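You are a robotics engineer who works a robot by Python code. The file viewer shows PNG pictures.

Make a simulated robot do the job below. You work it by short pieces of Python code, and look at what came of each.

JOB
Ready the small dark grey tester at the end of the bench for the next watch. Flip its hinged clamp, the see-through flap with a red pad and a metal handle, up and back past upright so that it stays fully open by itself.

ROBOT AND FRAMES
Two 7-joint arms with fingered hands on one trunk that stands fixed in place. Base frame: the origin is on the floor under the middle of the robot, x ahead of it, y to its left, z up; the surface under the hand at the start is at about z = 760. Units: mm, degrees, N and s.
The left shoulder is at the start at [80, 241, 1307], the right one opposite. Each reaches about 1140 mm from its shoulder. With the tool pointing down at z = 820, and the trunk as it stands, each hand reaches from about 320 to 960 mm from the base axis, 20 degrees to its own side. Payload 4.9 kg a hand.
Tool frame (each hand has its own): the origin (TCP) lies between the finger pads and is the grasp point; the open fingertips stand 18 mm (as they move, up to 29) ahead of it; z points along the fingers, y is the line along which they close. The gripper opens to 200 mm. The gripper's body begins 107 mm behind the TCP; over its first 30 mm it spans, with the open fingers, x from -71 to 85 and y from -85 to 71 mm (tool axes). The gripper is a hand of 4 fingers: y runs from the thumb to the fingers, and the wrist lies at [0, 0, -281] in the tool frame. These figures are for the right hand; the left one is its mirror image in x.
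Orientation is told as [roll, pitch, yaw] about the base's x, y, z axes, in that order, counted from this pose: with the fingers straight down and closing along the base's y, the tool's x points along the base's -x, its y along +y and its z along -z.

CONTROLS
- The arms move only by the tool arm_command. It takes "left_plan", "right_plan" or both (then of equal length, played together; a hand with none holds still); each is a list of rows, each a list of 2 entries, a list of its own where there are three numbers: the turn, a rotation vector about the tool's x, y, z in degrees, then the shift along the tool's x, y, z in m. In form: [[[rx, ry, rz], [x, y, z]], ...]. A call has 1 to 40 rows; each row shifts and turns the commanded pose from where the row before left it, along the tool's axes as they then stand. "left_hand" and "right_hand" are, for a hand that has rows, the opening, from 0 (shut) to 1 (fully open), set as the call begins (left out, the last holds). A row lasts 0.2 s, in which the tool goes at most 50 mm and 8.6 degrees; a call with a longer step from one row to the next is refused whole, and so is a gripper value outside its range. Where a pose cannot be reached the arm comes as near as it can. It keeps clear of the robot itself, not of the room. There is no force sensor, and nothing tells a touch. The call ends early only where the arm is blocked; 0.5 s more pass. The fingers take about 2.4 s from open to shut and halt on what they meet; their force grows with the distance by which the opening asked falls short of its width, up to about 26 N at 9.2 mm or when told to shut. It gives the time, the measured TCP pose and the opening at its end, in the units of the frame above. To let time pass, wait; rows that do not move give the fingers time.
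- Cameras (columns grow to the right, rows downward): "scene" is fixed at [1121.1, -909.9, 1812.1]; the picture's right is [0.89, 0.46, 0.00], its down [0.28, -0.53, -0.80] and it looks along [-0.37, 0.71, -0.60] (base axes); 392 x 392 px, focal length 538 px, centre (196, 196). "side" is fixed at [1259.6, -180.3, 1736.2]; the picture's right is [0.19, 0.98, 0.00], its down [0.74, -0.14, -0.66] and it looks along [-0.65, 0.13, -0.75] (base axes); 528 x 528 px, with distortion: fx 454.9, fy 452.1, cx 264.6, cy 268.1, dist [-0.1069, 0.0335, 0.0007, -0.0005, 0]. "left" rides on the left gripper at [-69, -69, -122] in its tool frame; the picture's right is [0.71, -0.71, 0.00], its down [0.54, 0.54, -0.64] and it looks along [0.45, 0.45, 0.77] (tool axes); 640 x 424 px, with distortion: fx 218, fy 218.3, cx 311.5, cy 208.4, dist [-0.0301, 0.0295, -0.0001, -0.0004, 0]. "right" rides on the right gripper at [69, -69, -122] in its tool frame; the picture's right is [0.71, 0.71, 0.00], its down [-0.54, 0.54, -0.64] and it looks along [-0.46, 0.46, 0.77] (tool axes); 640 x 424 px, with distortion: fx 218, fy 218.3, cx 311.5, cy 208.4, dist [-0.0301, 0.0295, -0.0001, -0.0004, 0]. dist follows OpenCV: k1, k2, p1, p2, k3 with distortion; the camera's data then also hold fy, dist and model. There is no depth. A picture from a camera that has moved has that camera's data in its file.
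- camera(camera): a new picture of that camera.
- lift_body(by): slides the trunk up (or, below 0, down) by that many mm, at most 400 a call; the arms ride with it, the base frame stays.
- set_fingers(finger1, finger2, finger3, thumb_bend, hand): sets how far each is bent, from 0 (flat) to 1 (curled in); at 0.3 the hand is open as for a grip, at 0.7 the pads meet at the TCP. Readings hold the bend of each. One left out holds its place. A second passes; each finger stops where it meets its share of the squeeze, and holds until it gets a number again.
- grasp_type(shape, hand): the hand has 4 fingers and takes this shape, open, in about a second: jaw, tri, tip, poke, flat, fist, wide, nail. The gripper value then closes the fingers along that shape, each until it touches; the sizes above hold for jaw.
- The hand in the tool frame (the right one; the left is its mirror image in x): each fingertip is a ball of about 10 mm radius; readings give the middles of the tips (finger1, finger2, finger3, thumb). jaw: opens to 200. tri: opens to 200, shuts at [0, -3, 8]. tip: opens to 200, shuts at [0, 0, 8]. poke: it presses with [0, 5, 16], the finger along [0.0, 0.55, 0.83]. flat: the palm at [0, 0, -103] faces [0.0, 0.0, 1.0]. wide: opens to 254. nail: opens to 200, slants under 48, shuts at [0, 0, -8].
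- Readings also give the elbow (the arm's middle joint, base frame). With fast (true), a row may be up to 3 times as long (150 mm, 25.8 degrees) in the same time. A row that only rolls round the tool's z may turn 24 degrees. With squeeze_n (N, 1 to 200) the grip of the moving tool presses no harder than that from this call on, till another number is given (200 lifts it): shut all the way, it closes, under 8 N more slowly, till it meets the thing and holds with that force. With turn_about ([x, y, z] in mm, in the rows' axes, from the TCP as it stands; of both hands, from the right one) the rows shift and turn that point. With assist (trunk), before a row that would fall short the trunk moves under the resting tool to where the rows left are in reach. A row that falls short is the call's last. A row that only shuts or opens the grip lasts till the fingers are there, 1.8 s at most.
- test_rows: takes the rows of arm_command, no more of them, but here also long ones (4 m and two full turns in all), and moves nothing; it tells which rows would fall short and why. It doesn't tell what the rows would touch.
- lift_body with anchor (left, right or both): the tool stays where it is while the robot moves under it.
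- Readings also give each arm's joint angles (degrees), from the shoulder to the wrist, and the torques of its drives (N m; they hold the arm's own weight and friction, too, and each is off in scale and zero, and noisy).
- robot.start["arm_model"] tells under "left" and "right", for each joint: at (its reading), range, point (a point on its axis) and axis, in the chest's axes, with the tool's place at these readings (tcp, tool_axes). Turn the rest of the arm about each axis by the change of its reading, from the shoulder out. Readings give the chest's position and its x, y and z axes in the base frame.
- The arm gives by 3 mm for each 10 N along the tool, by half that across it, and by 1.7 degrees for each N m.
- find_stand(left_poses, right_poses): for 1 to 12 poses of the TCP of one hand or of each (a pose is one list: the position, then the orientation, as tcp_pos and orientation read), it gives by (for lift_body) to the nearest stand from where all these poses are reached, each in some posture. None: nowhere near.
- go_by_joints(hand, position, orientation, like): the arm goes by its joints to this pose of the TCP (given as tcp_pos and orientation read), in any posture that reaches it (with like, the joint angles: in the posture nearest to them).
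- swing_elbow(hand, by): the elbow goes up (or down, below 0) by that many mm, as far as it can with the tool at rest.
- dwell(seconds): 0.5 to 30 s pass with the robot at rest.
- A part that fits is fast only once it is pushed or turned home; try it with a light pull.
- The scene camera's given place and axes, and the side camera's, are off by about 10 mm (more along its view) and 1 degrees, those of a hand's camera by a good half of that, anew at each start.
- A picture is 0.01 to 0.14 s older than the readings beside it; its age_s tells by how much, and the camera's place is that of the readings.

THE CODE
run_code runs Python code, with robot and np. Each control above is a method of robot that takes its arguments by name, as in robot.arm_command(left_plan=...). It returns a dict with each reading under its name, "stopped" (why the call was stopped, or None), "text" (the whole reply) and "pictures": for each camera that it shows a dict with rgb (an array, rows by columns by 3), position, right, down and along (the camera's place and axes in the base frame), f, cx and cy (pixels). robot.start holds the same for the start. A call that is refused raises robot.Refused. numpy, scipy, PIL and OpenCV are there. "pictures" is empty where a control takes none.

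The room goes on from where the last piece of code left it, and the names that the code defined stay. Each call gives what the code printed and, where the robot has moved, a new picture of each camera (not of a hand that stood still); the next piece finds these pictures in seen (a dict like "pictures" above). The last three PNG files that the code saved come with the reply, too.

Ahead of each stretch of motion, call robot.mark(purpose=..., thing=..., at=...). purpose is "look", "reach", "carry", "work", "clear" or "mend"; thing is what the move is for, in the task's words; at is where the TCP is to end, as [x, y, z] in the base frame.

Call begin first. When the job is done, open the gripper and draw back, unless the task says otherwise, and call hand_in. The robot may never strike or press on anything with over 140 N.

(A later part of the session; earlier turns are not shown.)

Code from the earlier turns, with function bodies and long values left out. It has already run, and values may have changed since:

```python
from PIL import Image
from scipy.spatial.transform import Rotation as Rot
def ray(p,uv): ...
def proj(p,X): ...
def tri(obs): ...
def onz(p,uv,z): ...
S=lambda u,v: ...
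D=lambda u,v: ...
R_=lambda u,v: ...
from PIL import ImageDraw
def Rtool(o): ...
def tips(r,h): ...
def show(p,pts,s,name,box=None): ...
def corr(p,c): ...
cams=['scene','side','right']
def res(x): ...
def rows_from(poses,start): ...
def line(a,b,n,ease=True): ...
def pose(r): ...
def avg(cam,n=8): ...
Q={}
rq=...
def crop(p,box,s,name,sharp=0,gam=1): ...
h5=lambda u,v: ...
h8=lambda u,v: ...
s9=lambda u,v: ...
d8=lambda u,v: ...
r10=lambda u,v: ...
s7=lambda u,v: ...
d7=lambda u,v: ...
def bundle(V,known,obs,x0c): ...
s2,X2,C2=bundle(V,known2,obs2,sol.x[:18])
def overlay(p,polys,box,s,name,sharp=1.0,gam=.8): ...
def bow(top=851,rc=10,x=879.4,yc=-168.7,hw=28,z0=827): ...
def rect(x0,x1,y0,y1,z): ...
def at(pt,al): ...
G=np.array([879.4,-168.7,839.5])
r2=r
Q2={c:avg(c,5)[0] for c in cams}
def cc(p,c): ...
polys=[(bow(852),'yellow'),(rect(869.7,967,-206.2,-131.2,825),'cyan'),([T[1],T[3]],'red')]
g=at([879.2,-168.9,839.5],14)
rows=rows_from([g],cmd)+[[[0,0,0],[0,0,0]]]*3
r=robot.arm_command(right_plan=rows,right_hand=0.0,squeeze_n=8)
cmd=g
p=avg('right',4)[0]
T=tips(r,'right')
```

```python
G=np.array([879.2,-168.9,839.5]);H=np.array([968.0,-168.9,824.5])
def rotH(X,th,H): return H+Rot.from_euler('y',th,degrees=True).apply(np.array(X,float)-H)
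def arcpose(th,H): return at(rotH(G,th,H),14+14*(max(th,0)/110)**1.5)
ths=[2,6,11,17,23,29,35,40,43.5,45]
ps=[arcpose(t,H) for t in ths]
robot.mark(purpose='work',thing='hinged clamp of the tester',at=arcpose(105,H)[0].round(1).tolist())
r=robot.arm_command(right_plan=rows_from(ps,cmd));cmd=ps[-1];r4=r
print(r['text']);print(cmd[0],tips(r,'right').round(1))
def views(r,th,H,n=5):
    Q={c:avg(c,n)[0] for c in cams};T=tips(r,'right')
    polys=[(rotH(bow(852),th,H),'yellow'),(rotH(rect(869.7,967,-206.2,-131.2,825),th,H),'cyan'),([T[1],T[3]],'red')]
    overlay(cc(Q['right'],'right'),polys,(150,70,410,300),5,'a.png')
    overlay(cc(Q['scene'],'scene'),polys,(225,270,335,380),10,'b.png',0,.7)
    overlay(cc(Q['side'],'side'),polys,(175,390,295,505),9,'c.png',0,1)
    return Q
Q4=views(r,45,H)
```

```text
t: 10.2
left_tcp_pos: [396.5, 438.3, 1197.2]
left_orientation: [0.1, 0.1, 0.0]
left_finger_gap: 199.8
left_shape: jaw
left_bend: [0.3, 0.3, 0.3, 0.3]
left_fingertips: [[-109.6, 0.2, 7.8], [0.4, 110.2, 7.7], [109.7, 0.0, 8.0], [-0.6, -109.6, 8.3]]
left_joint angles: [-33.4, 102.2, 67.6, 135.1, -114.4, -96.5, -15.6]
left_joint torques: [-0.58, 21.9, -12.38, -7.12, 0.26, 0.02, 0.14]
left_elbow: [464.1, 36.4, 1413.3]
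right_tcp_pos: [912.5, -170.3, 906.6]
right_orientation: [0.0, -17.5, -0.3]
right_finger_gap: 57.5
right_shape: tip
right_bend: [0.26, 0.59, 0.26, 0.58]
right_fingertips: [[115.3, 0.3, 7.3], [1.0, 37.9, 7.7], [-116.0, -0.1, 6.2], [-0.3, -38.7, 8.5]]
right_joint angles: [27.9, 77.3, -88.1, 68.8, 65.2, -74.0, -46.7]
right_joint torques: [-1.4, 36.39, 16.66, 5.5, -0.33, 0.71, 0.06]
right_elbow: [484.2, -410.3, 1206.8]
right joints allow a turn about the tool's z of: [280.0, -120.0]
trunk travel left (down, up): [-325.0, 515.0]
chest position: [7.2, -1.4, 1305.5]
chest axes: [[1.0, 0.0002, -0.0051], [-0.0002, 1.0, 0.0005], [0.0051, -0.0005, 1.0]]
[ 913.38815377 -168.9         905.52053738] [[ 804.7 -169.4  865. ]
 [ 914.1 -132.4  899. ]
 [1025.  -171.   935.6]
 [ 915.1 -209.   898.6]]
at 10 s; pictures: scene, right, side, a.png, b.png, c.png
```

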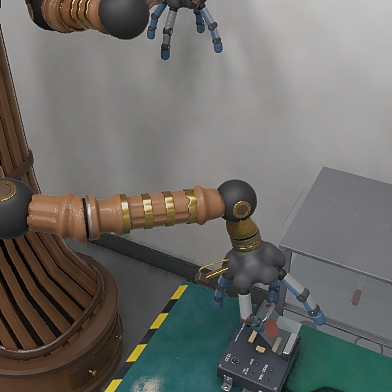

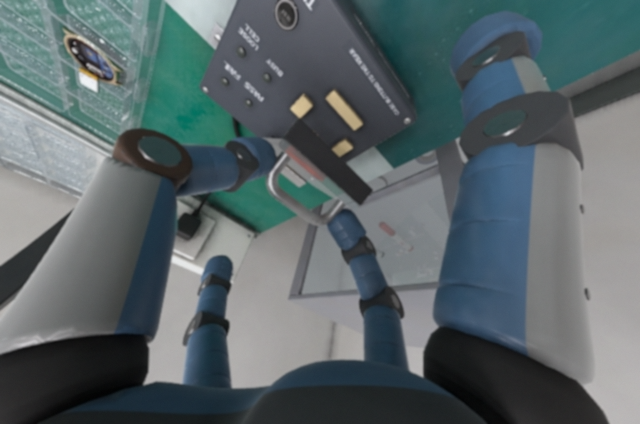

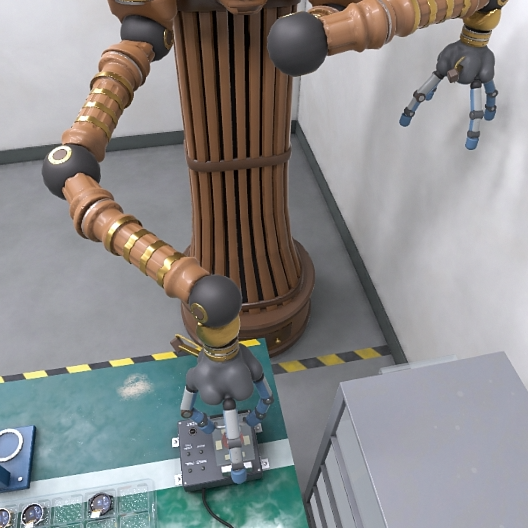

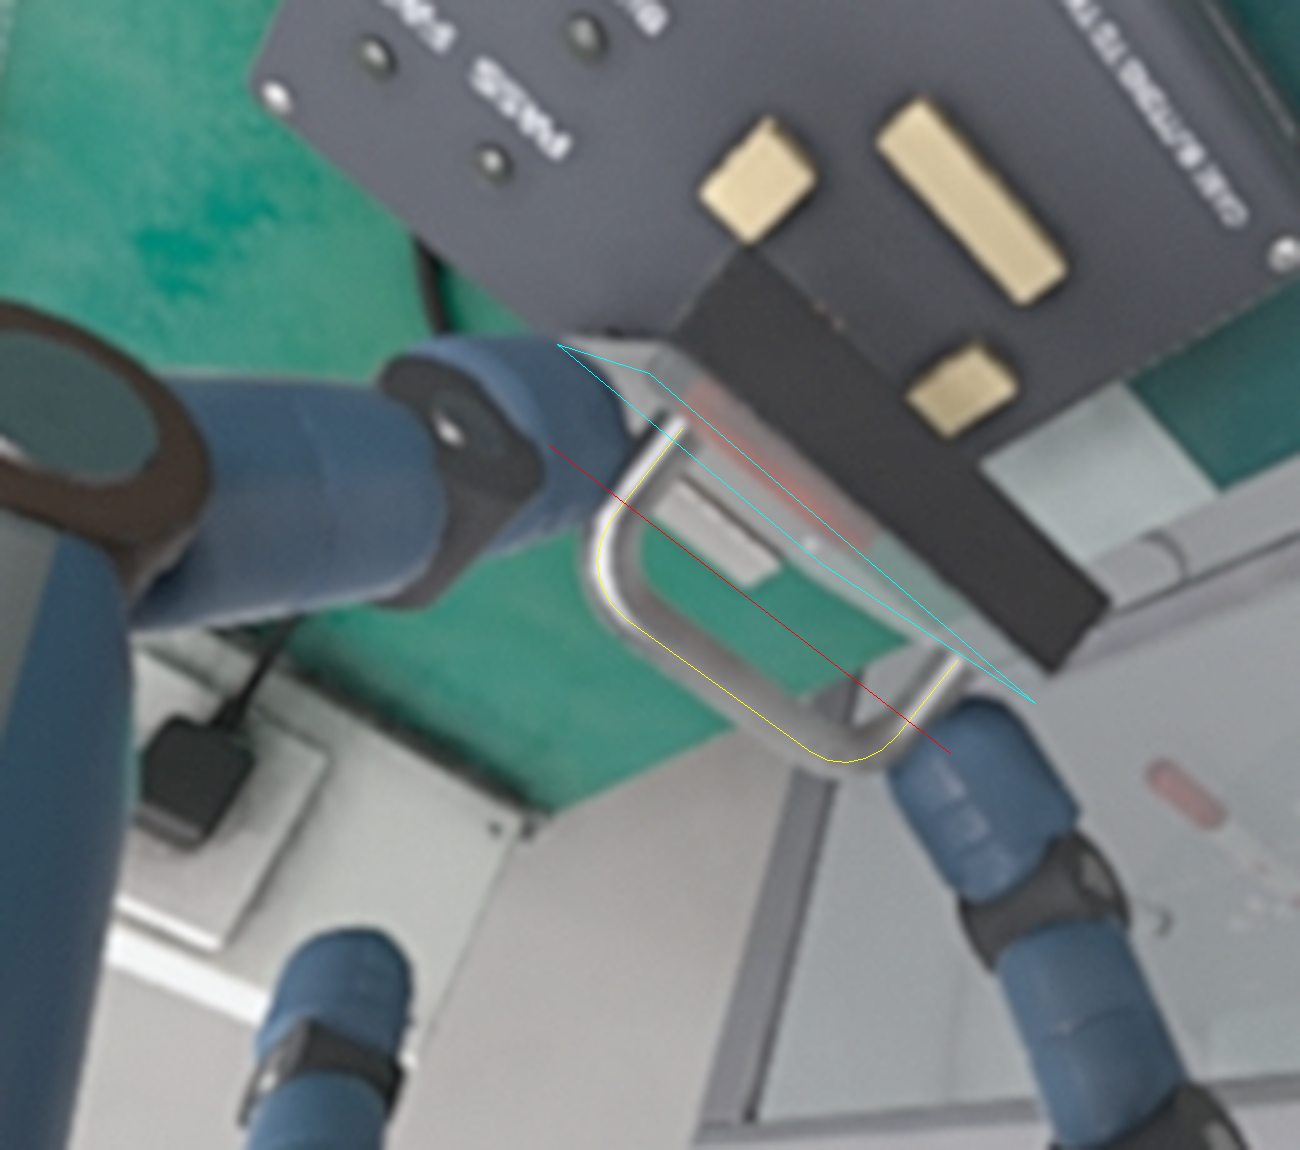

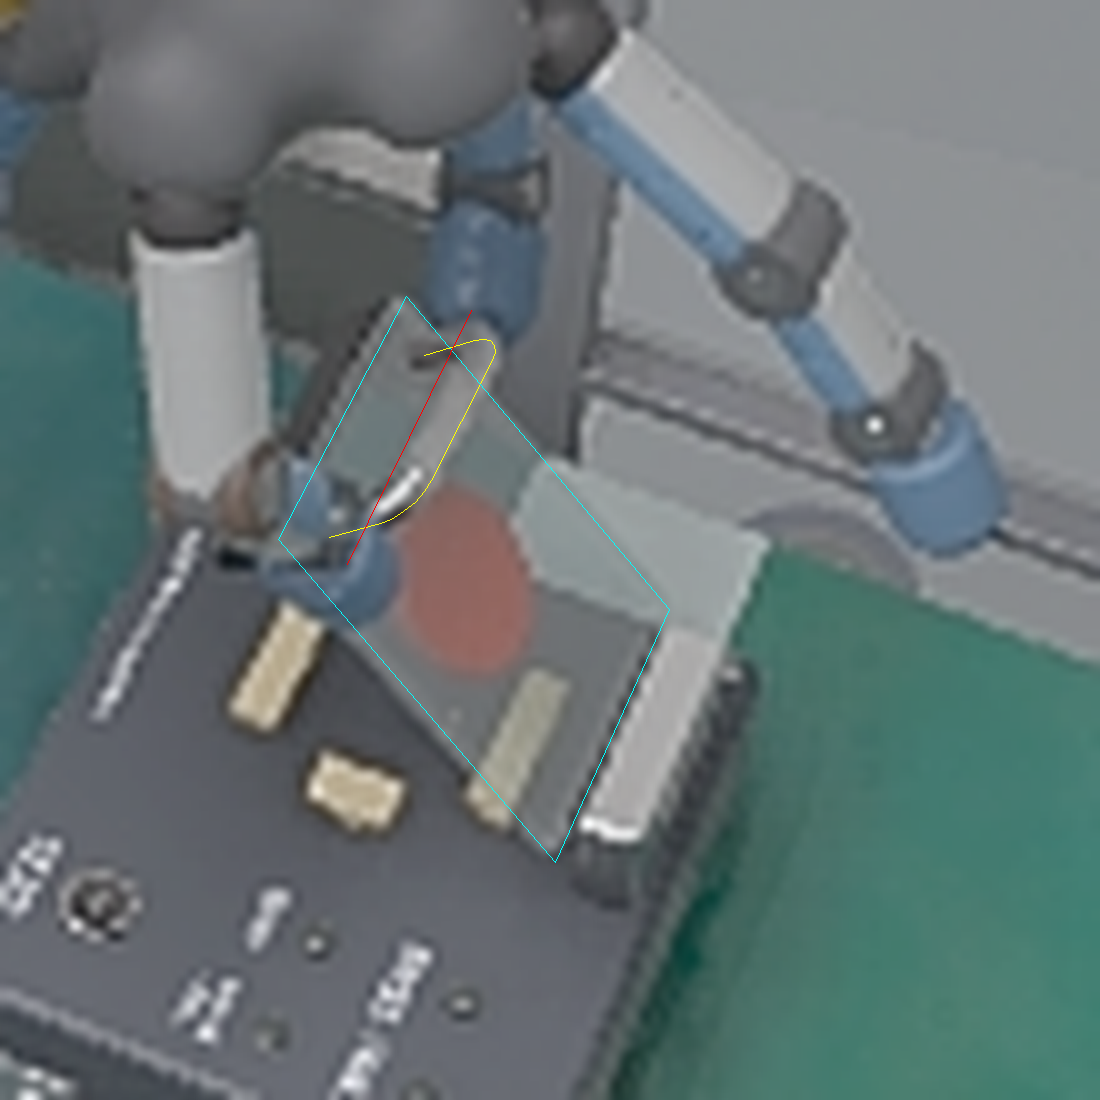

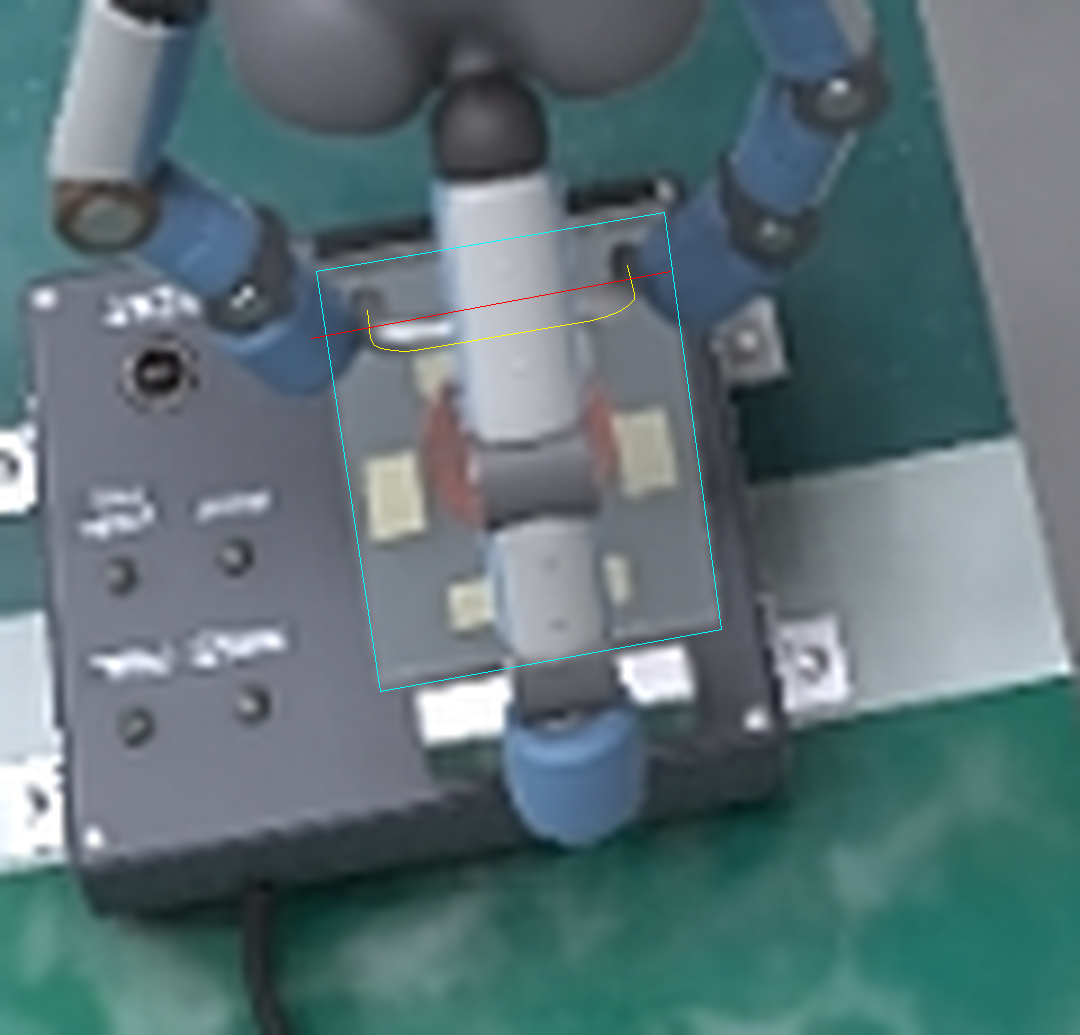

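```python
ths=[47,51,57,63,69,75,81,87,92,96,99,100]
ps=[arcpose(t,H) for t in ths]
r=robot.arm_command(right_plan=rows_from(ps,cmd));cmd=ps[-1];r5=r
print(r['text']);print(cmd[0],tips(r,'right').round(1))
def views(r,th,H,n=5):
    Q={c:avg(c,n)[0] for c in cams};T=tips(r,'right')
    polys=[(rotH(bow(852),th,H),'yellow'),(rotH(rect(869.7,967,-206.2,-131.2,825),th,H),'cyan'),([T[1],T[3]],'red')]
    overlay(cc(Q['right'],'right'),polys,(170,40,430,270),5,'a.png')
    overlay(cc(Q['scene'],'scene'),polys,(245,270,355,380),10,'b.png',0,.7)
    overlay(cc(Q['side'],'side'),polys,(175,410,295,525),9,'c.png',0,1)
    return Q
Q5=views(r,100,H)
```

```text
t: 12.8
left_tcp_pos: [396.5, 438.3, 1197.2]
left_orientation: [0.1, 0.1, 0.0]
left_finger_gap: 199.8
left_shape: jaw
left_bend: [0.3, 0.3, 0.3, 0.3]
left_fingertips: [[-109.6, 0.2, 7.8], [0.4, 110.2, 7.7], [109.7, 0.0, 8.0], [-0.6, -109.6, 8.3]]
left_joint angles: [-33.3, 102.1, 67.8, 135.2, -114.1, -96.4, -15.6]
left_joint torques: [-0.43, 22.27, -12.33, -6.78, 0.31, 0.07, 0.06]
left_elbow: [463.2, 32.6, 1415.4]
right_tcp_pos: [995.0, -171.1, 918.4]
right_orientation: [-0.1, -25.9, 0.1]
right_finger_gap: 58.5
right_shape: tip
right_bend: [0.26, 0.59, 0.26, 0.58]
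right_fingertips: [[115.3, 0.3, 7.3], [-0.7, 38.0, 7.6], [-116.0, -0.1, 6.2], [-0.3, -38.7, 8.5]]
right_joint angles: [21.6, 77.5, -86.2, 55.3, 61.7, -64.6, -52.1]
right_joint torques: [-2.03, 37.6, 13.98, 5.39, 0.21, 0.86, -0.28]
right_elbow: [503.6, -365.8, 1212.7]
right joints allow a turn about the tool's z of: [240.0, -120.0]
trunk travel left (down, up): [-325.0, 515.0]
chest position: [6.3, -0.6, 1307.4]
chest axes: [[1.0, 0.0, -0.0052], [0.0, 1.0, 0.0005], [0.0052, -0.0005, 1.0]]
[ 994.66817589 -168.9         916.52827645] [[ 894.5 -171.   861.5]
 [ 998.9 -133.1  911.8]
 [1102.1 -171.   963.5]
 [ 999.  -209.8  910.9]]
at 13 s; pictures: scene, right, side, a.png, b.png, c.png
```

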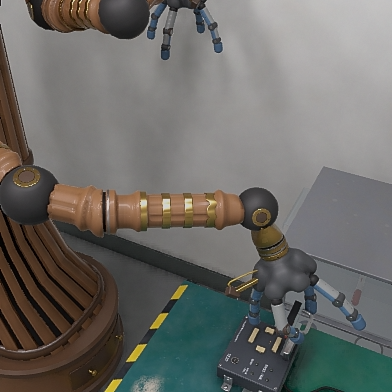

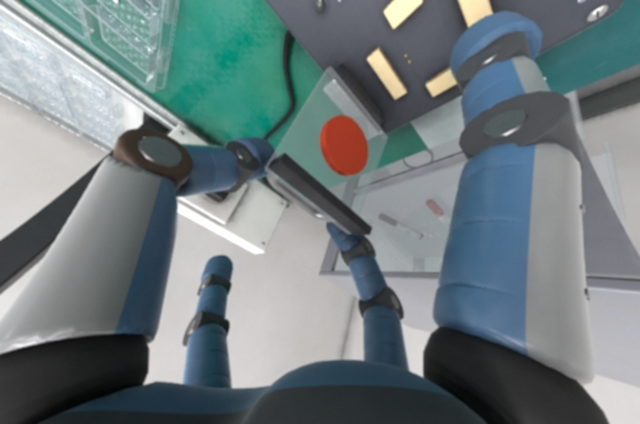

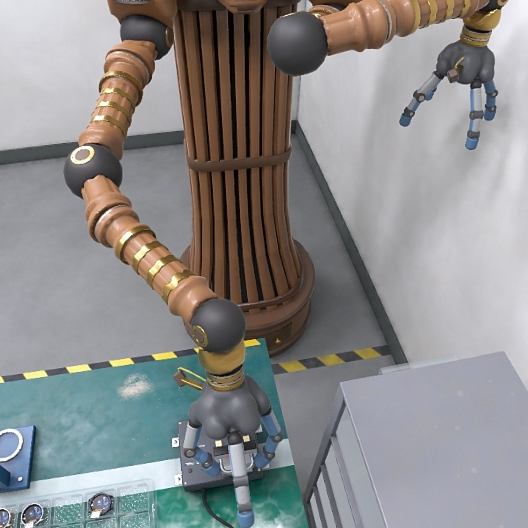

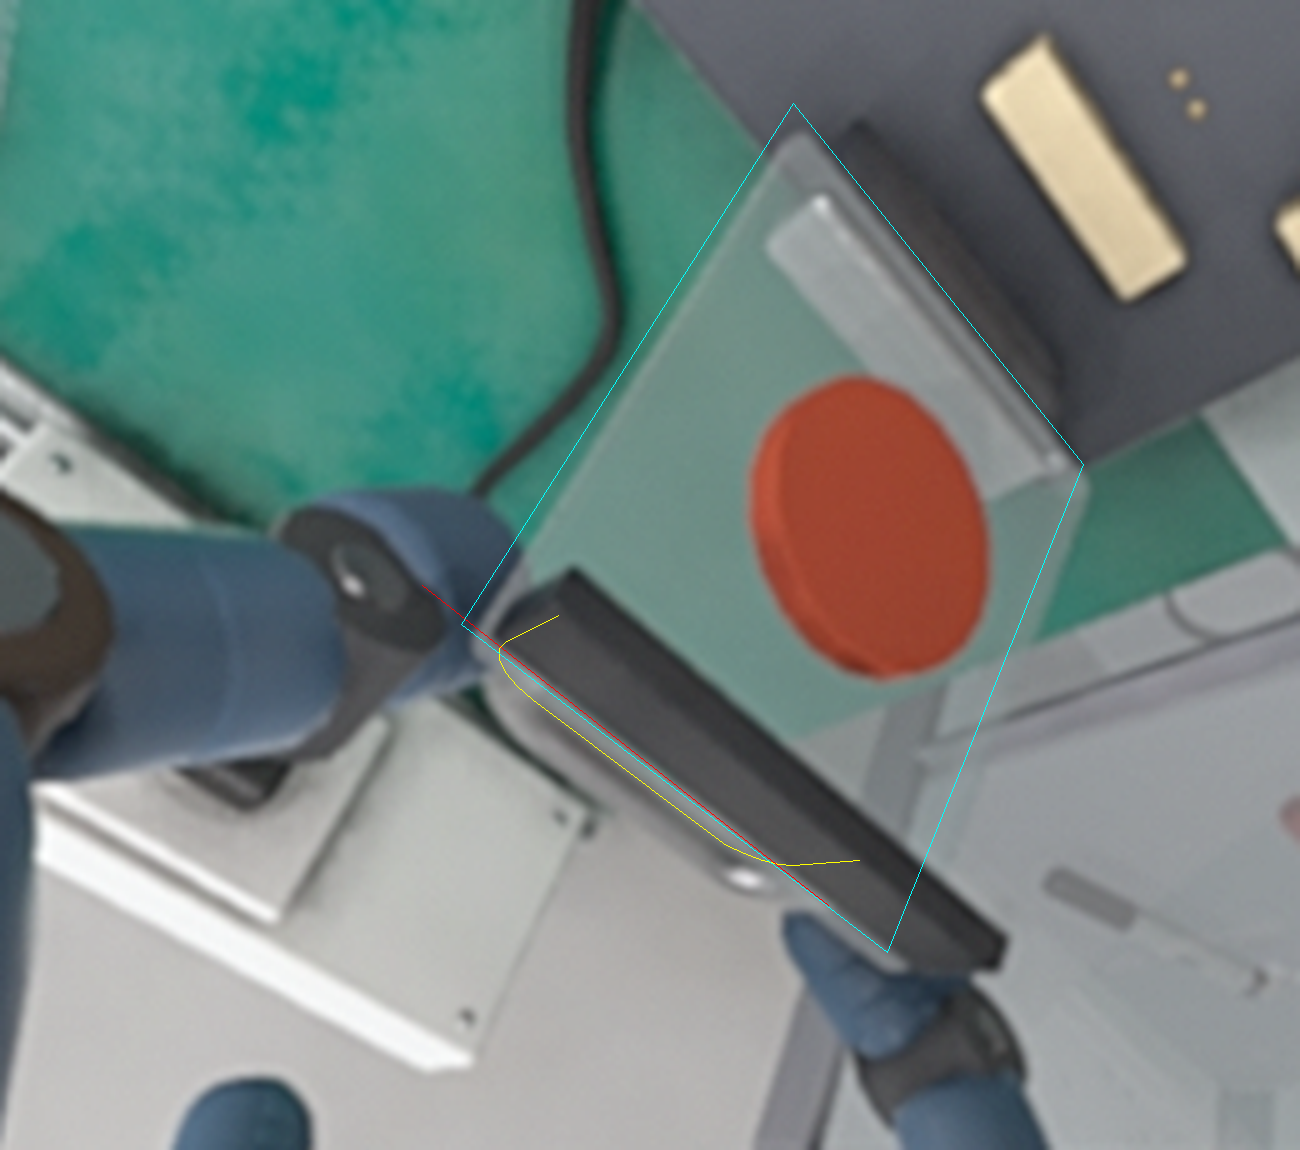

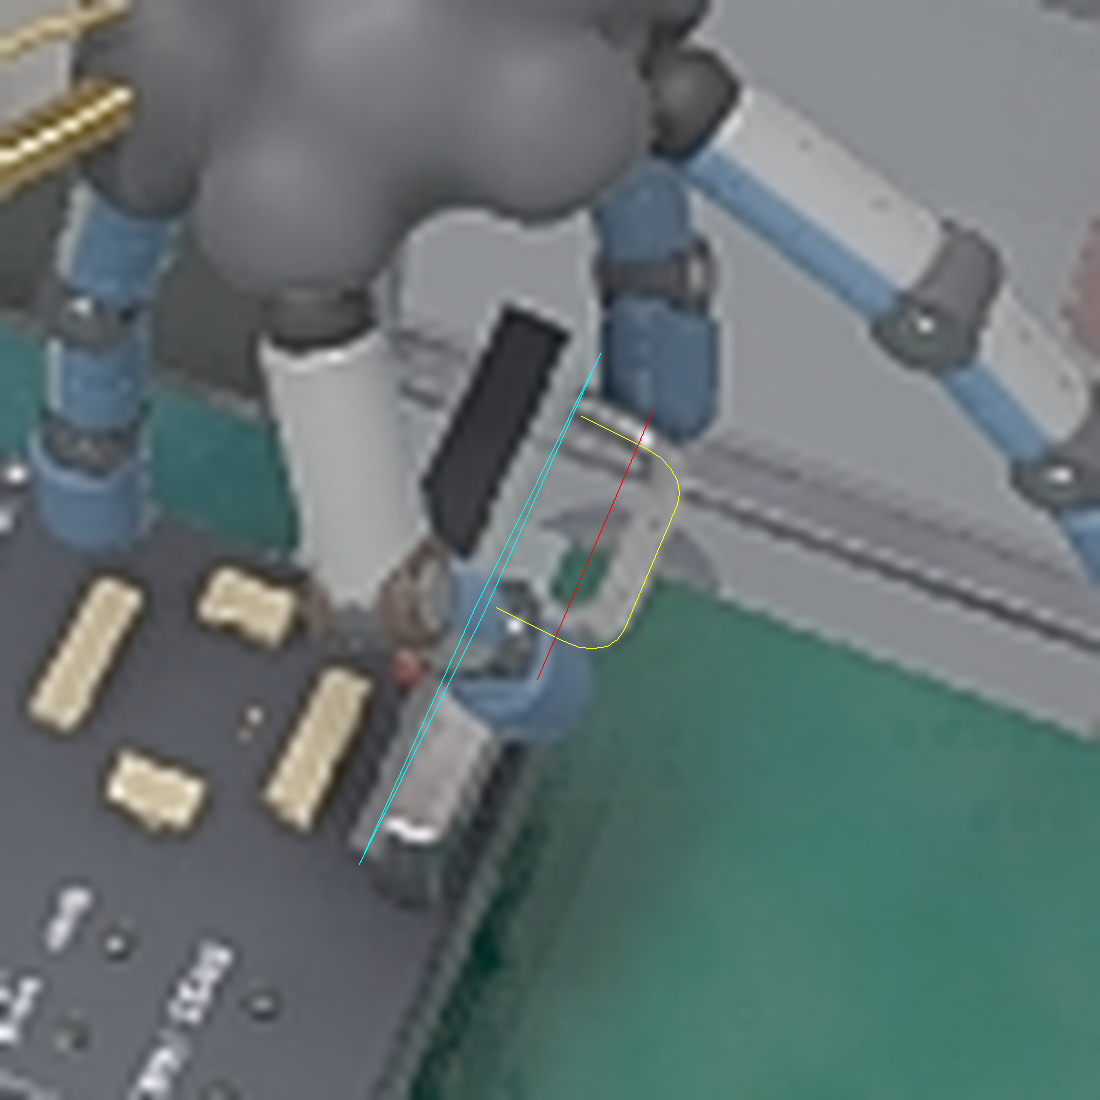

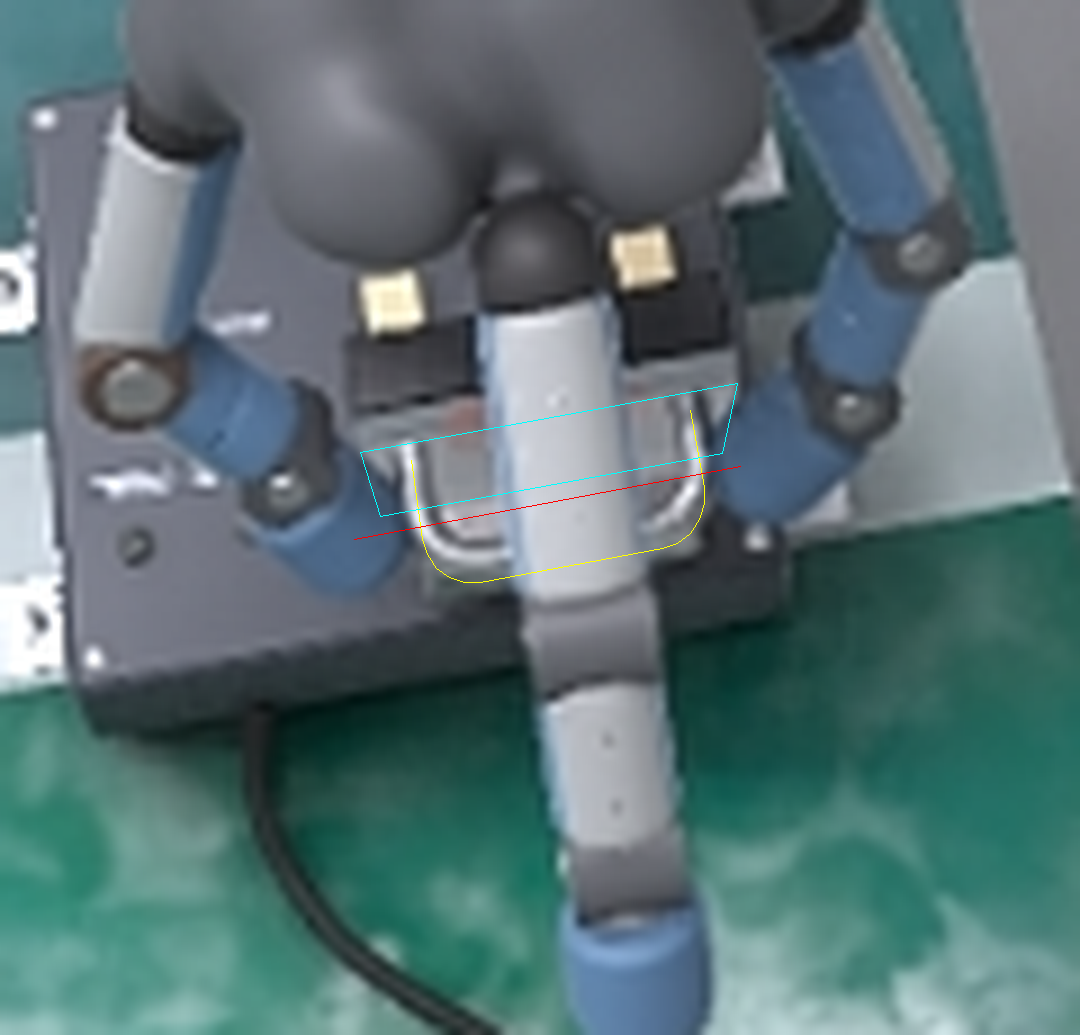

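```python
ths=[101.5,104,106.5,109,110]
ps=[arcpose(t,H) for t in ths]
robot.mark(purpose='work',thing='hinged clamp of the tester',at=ps[-1][0].round(1).tolist())
r=robot.arm_command(right_plan=rows_from(ps,cmd));cmd=ps[-1];r6=r
print(r['text']);print(cmd[0],tips(r,'right').round(1))
Q6=views(r,107,H)
```

```text
t: 14.3
left_tcp_pos: [396.3, 438.1, 1197.4]
left_orientation: [0.1, 0.1, 0.0]
left_finger_gap: 199.8
left_shape: jaw
left_bend: [0.3, 0.3, 0.3, 0.3]
left_fingertips: [[-109.6, 0.2, 7.8], [0.4, 110.2, 7.7], [109.7, 0.0, 8.0], [-0.6, -109.6, 8.3]]
left_joint angles: [-33.3, 102.1, 67.8, 135.3, -114.2, -96.4, -15.7]
left_joint torques: [-0.43, 21.91, -12.21, -7.21, 0.44, 0.06, 0.13]
left_elbow: [463.2, 32.6, 1415.4]
right_tcp_pos: [1008.4, -169.8, 910.2]
right_orientation: [-0.2, -28.1, 0.0]
right_finger_gap: 49.3
right_shape: tip
right_bend: [0.26, 0.64, 0.26, 0.61]
right_fingertips: [[115.3, 0.3, 7.3], [-0.3, 26.3, 5.0], [-116.0, -0.1, 6.2], [0.1, -29.5, 5.8]]
right_joint angles: [20.4, 76.8, -86.2, 52.8, 60.1, -61.8, -52.4]
right_joint torques: [-2.47, 40.49, 14.43, 6.35, 0.19, 1.04, -0.15]
right_elbow: [502.5, -356.2, 1209.6]
right joints allow a turn about the tool's z of: [240.0, -120.0]
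trunk travel left (down, up): [-325.0, 515.0]
chest position: [6.3, -0.8, 1307.4]
chest axes: [[1.0, -0.0001, -0.0053], [0.0001, 1.0, 0.0006], [0.0053, -0.0006, 1.0]]
[1008.71100554 -168.9         909.87798332] [[ 910.1 -169.5  849.5]
 [1011.1 -143.5  905.8]
 [1113.6 -169.9  959.4]
 [1011.  -199.3  905.1]]
at 14 s; pictures: scene, right, side, a.png, b.png, c.png
```

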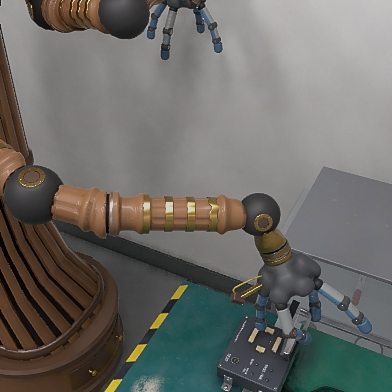

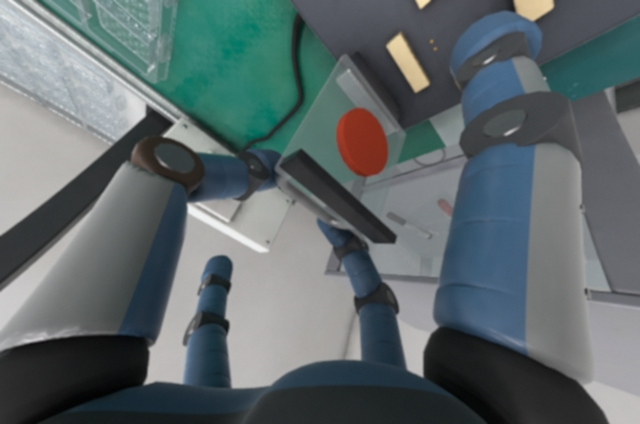

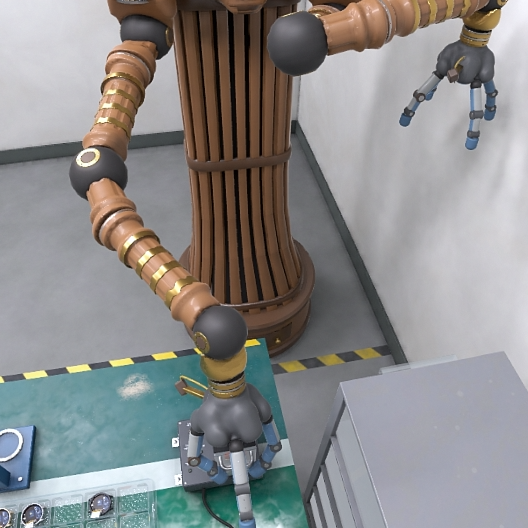

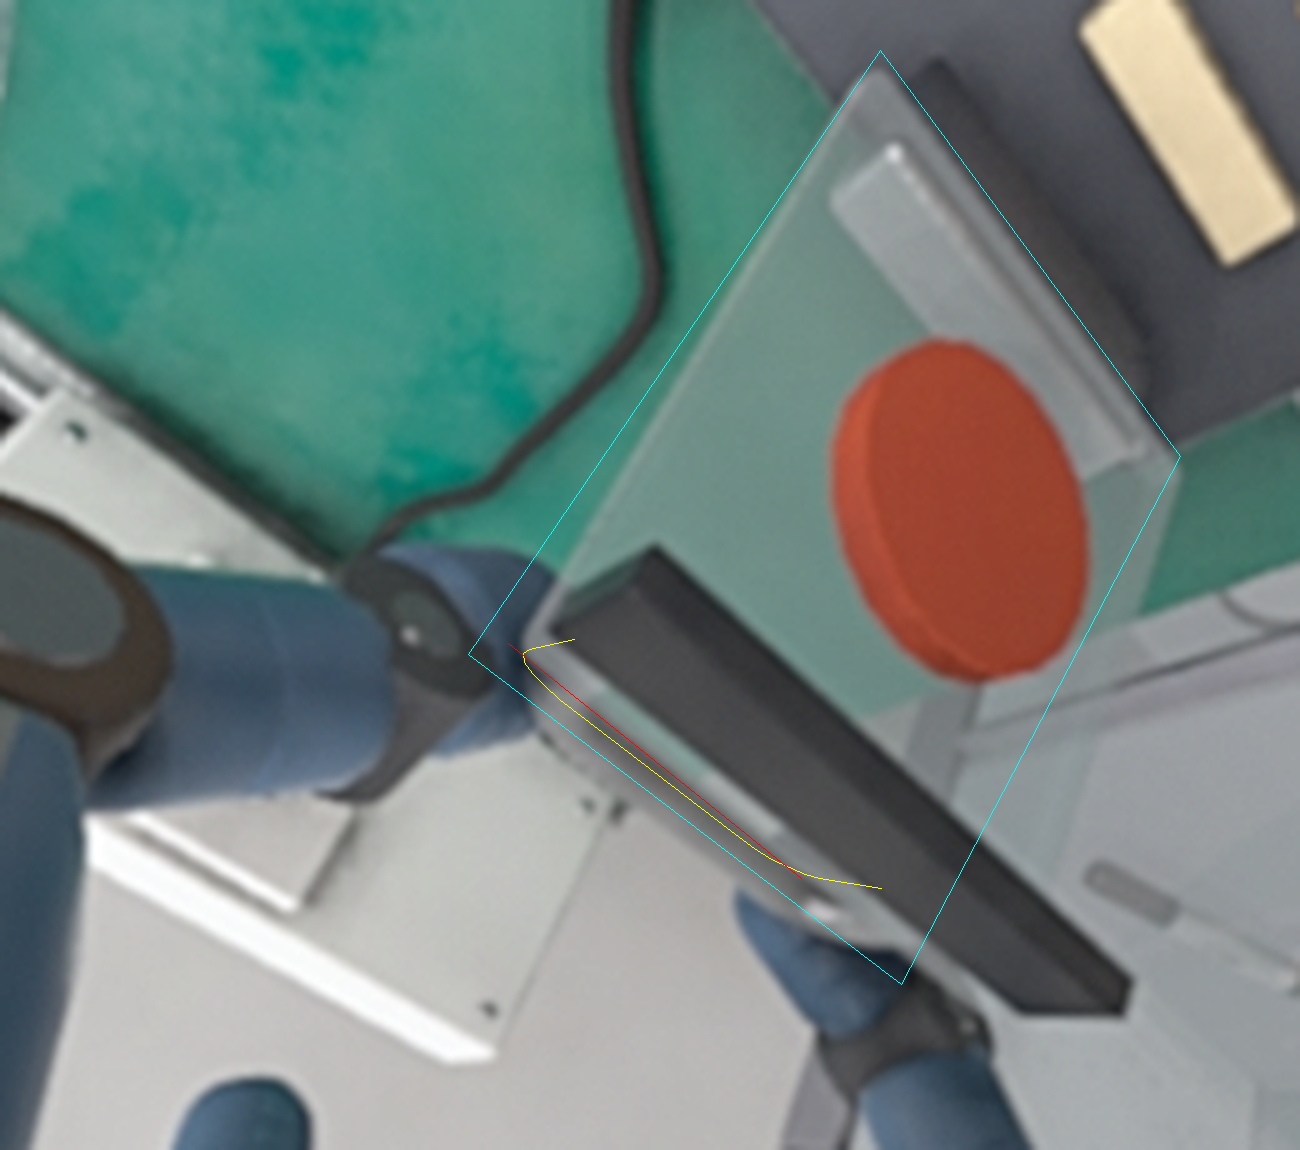

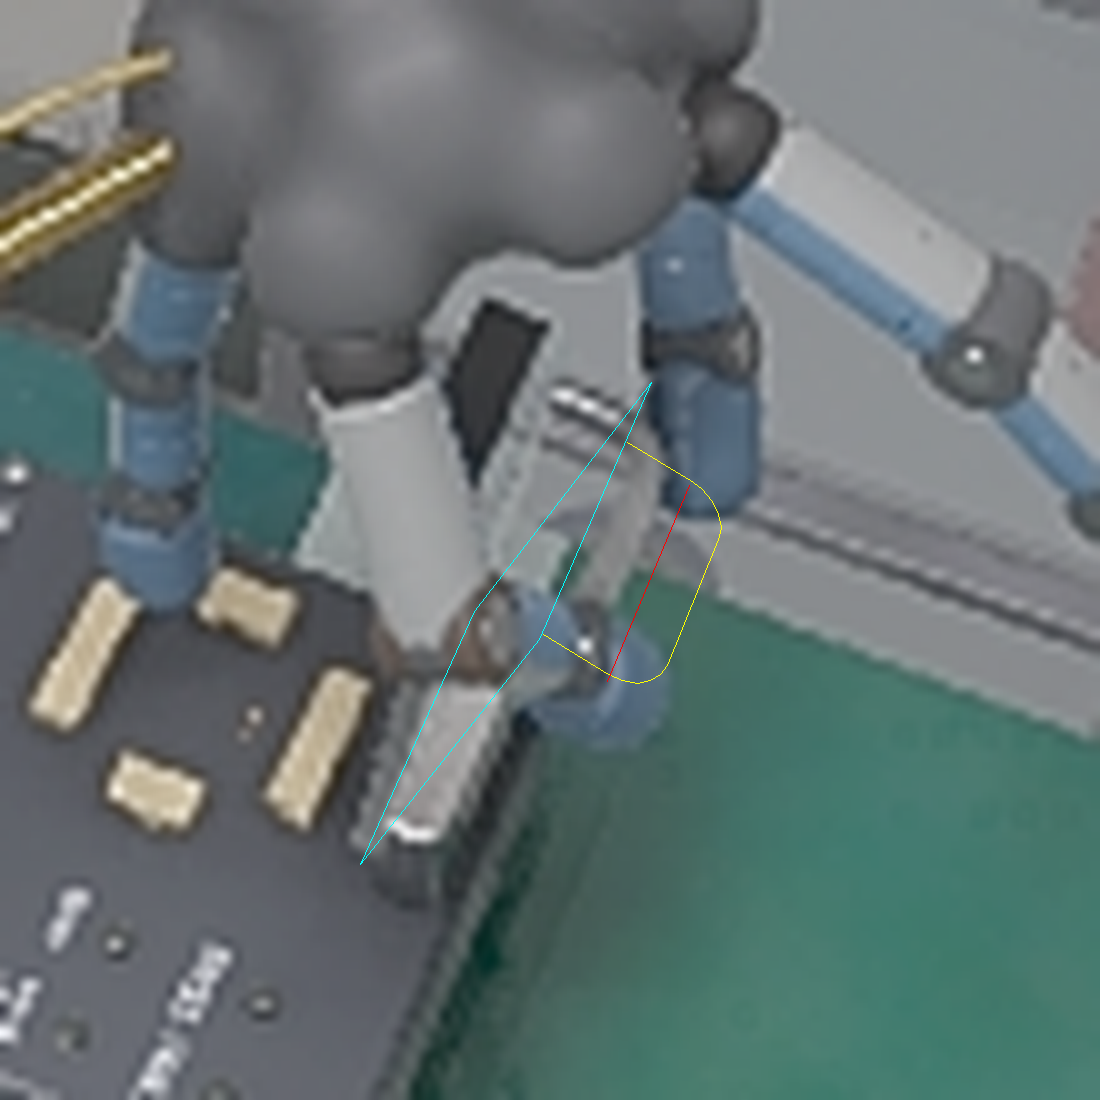

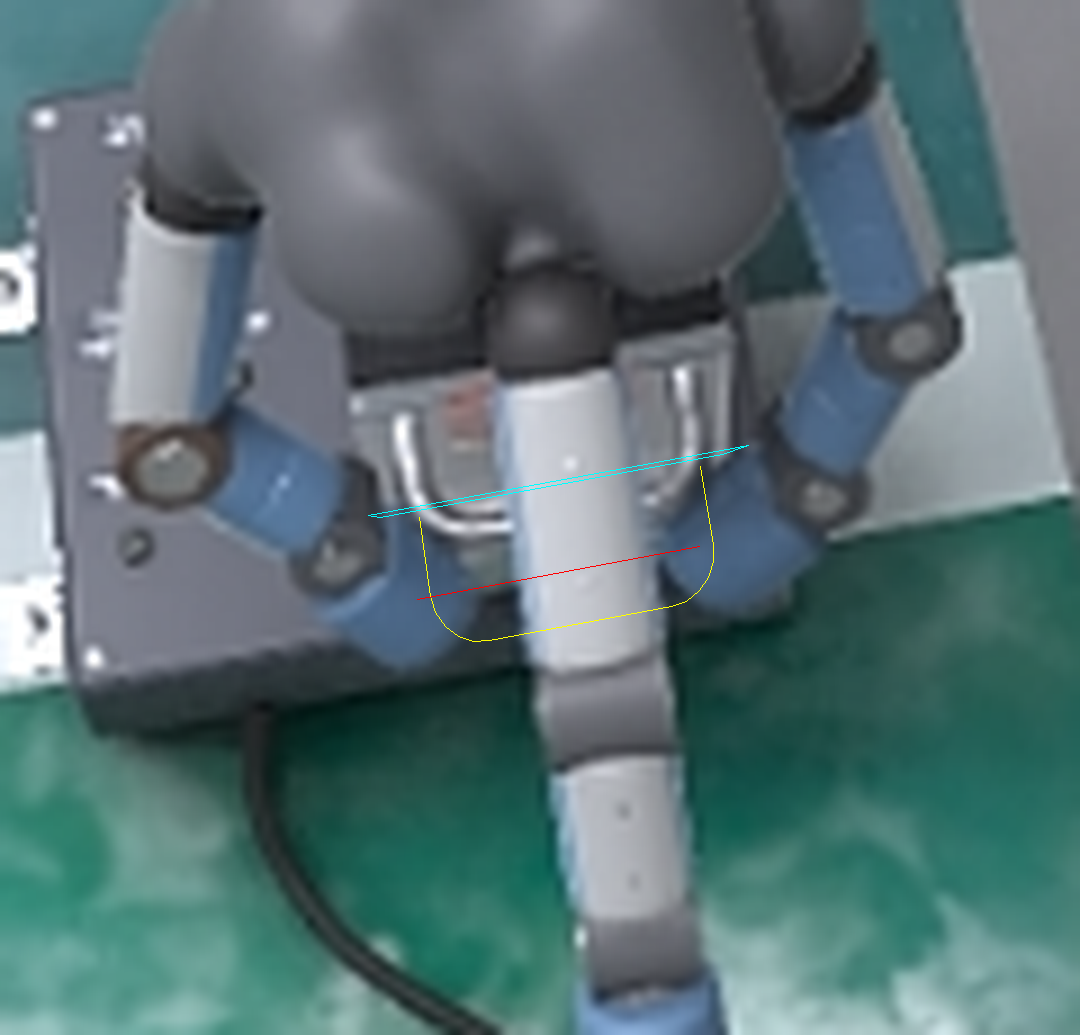

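```python
print(robot.test_rows(right_plan=[[[0,0,0],[0,0,0]]])['text'])
Q7={c:avg(c,6)[0] for c in cams}
print(rq.keys())
def blk(th): 
    return [(rotH(rect(869.7,875.5,-206.2,-131.2,806.5),th,H),'lime')]
def sheet(Qs,ths,c,box,s,name):
    ims=[]
    for Qq,th in zip(Qs,ths):
        polys=[(rotH(bow(852),th,H),'yellow'),(rotH(rect(869.7,967,-206.2,-131.2,825),th,H),'cyan')]+blk(th)
        overlay(cc(Qq[c],c),polys,box,s,'t.png',0,.8);ims.append(Image.open('t.png').copy())
    W=Image.new('RGB',(sum(i.width for i in ims),ims[0].height))
    for k,i in enumerate(ims):W.paste(i,(k*i.width,0))
    W.save(name)
sheet([Q5,Q6,Q7],[97,94,94],'scene',(270,292,325,365),11,'a.png')
sheet([Q5,Q6,Q7],[97,94,94],'side',(200,432,270,490),9,'b.png')
sheet([Q5,Q6,Q7],[97,94,94],'right',(220,40,420,270),3,'c.png')
import os;os.remove('t.png')
```

```text
every row is in reach
right fingertips at the last pose, as now bent (base frame): [[910.0, -170.0, 850.0], [1011.0, -143.0, 907.0], [1114.0, -170.0, 960.0], [1011.0, -199.0, 907.0]]
dict_keys(['stopped', 'text', 'taken', 'pictures'])
at 14 s; pictures: scene, side, a.png, b.png, c.png
```

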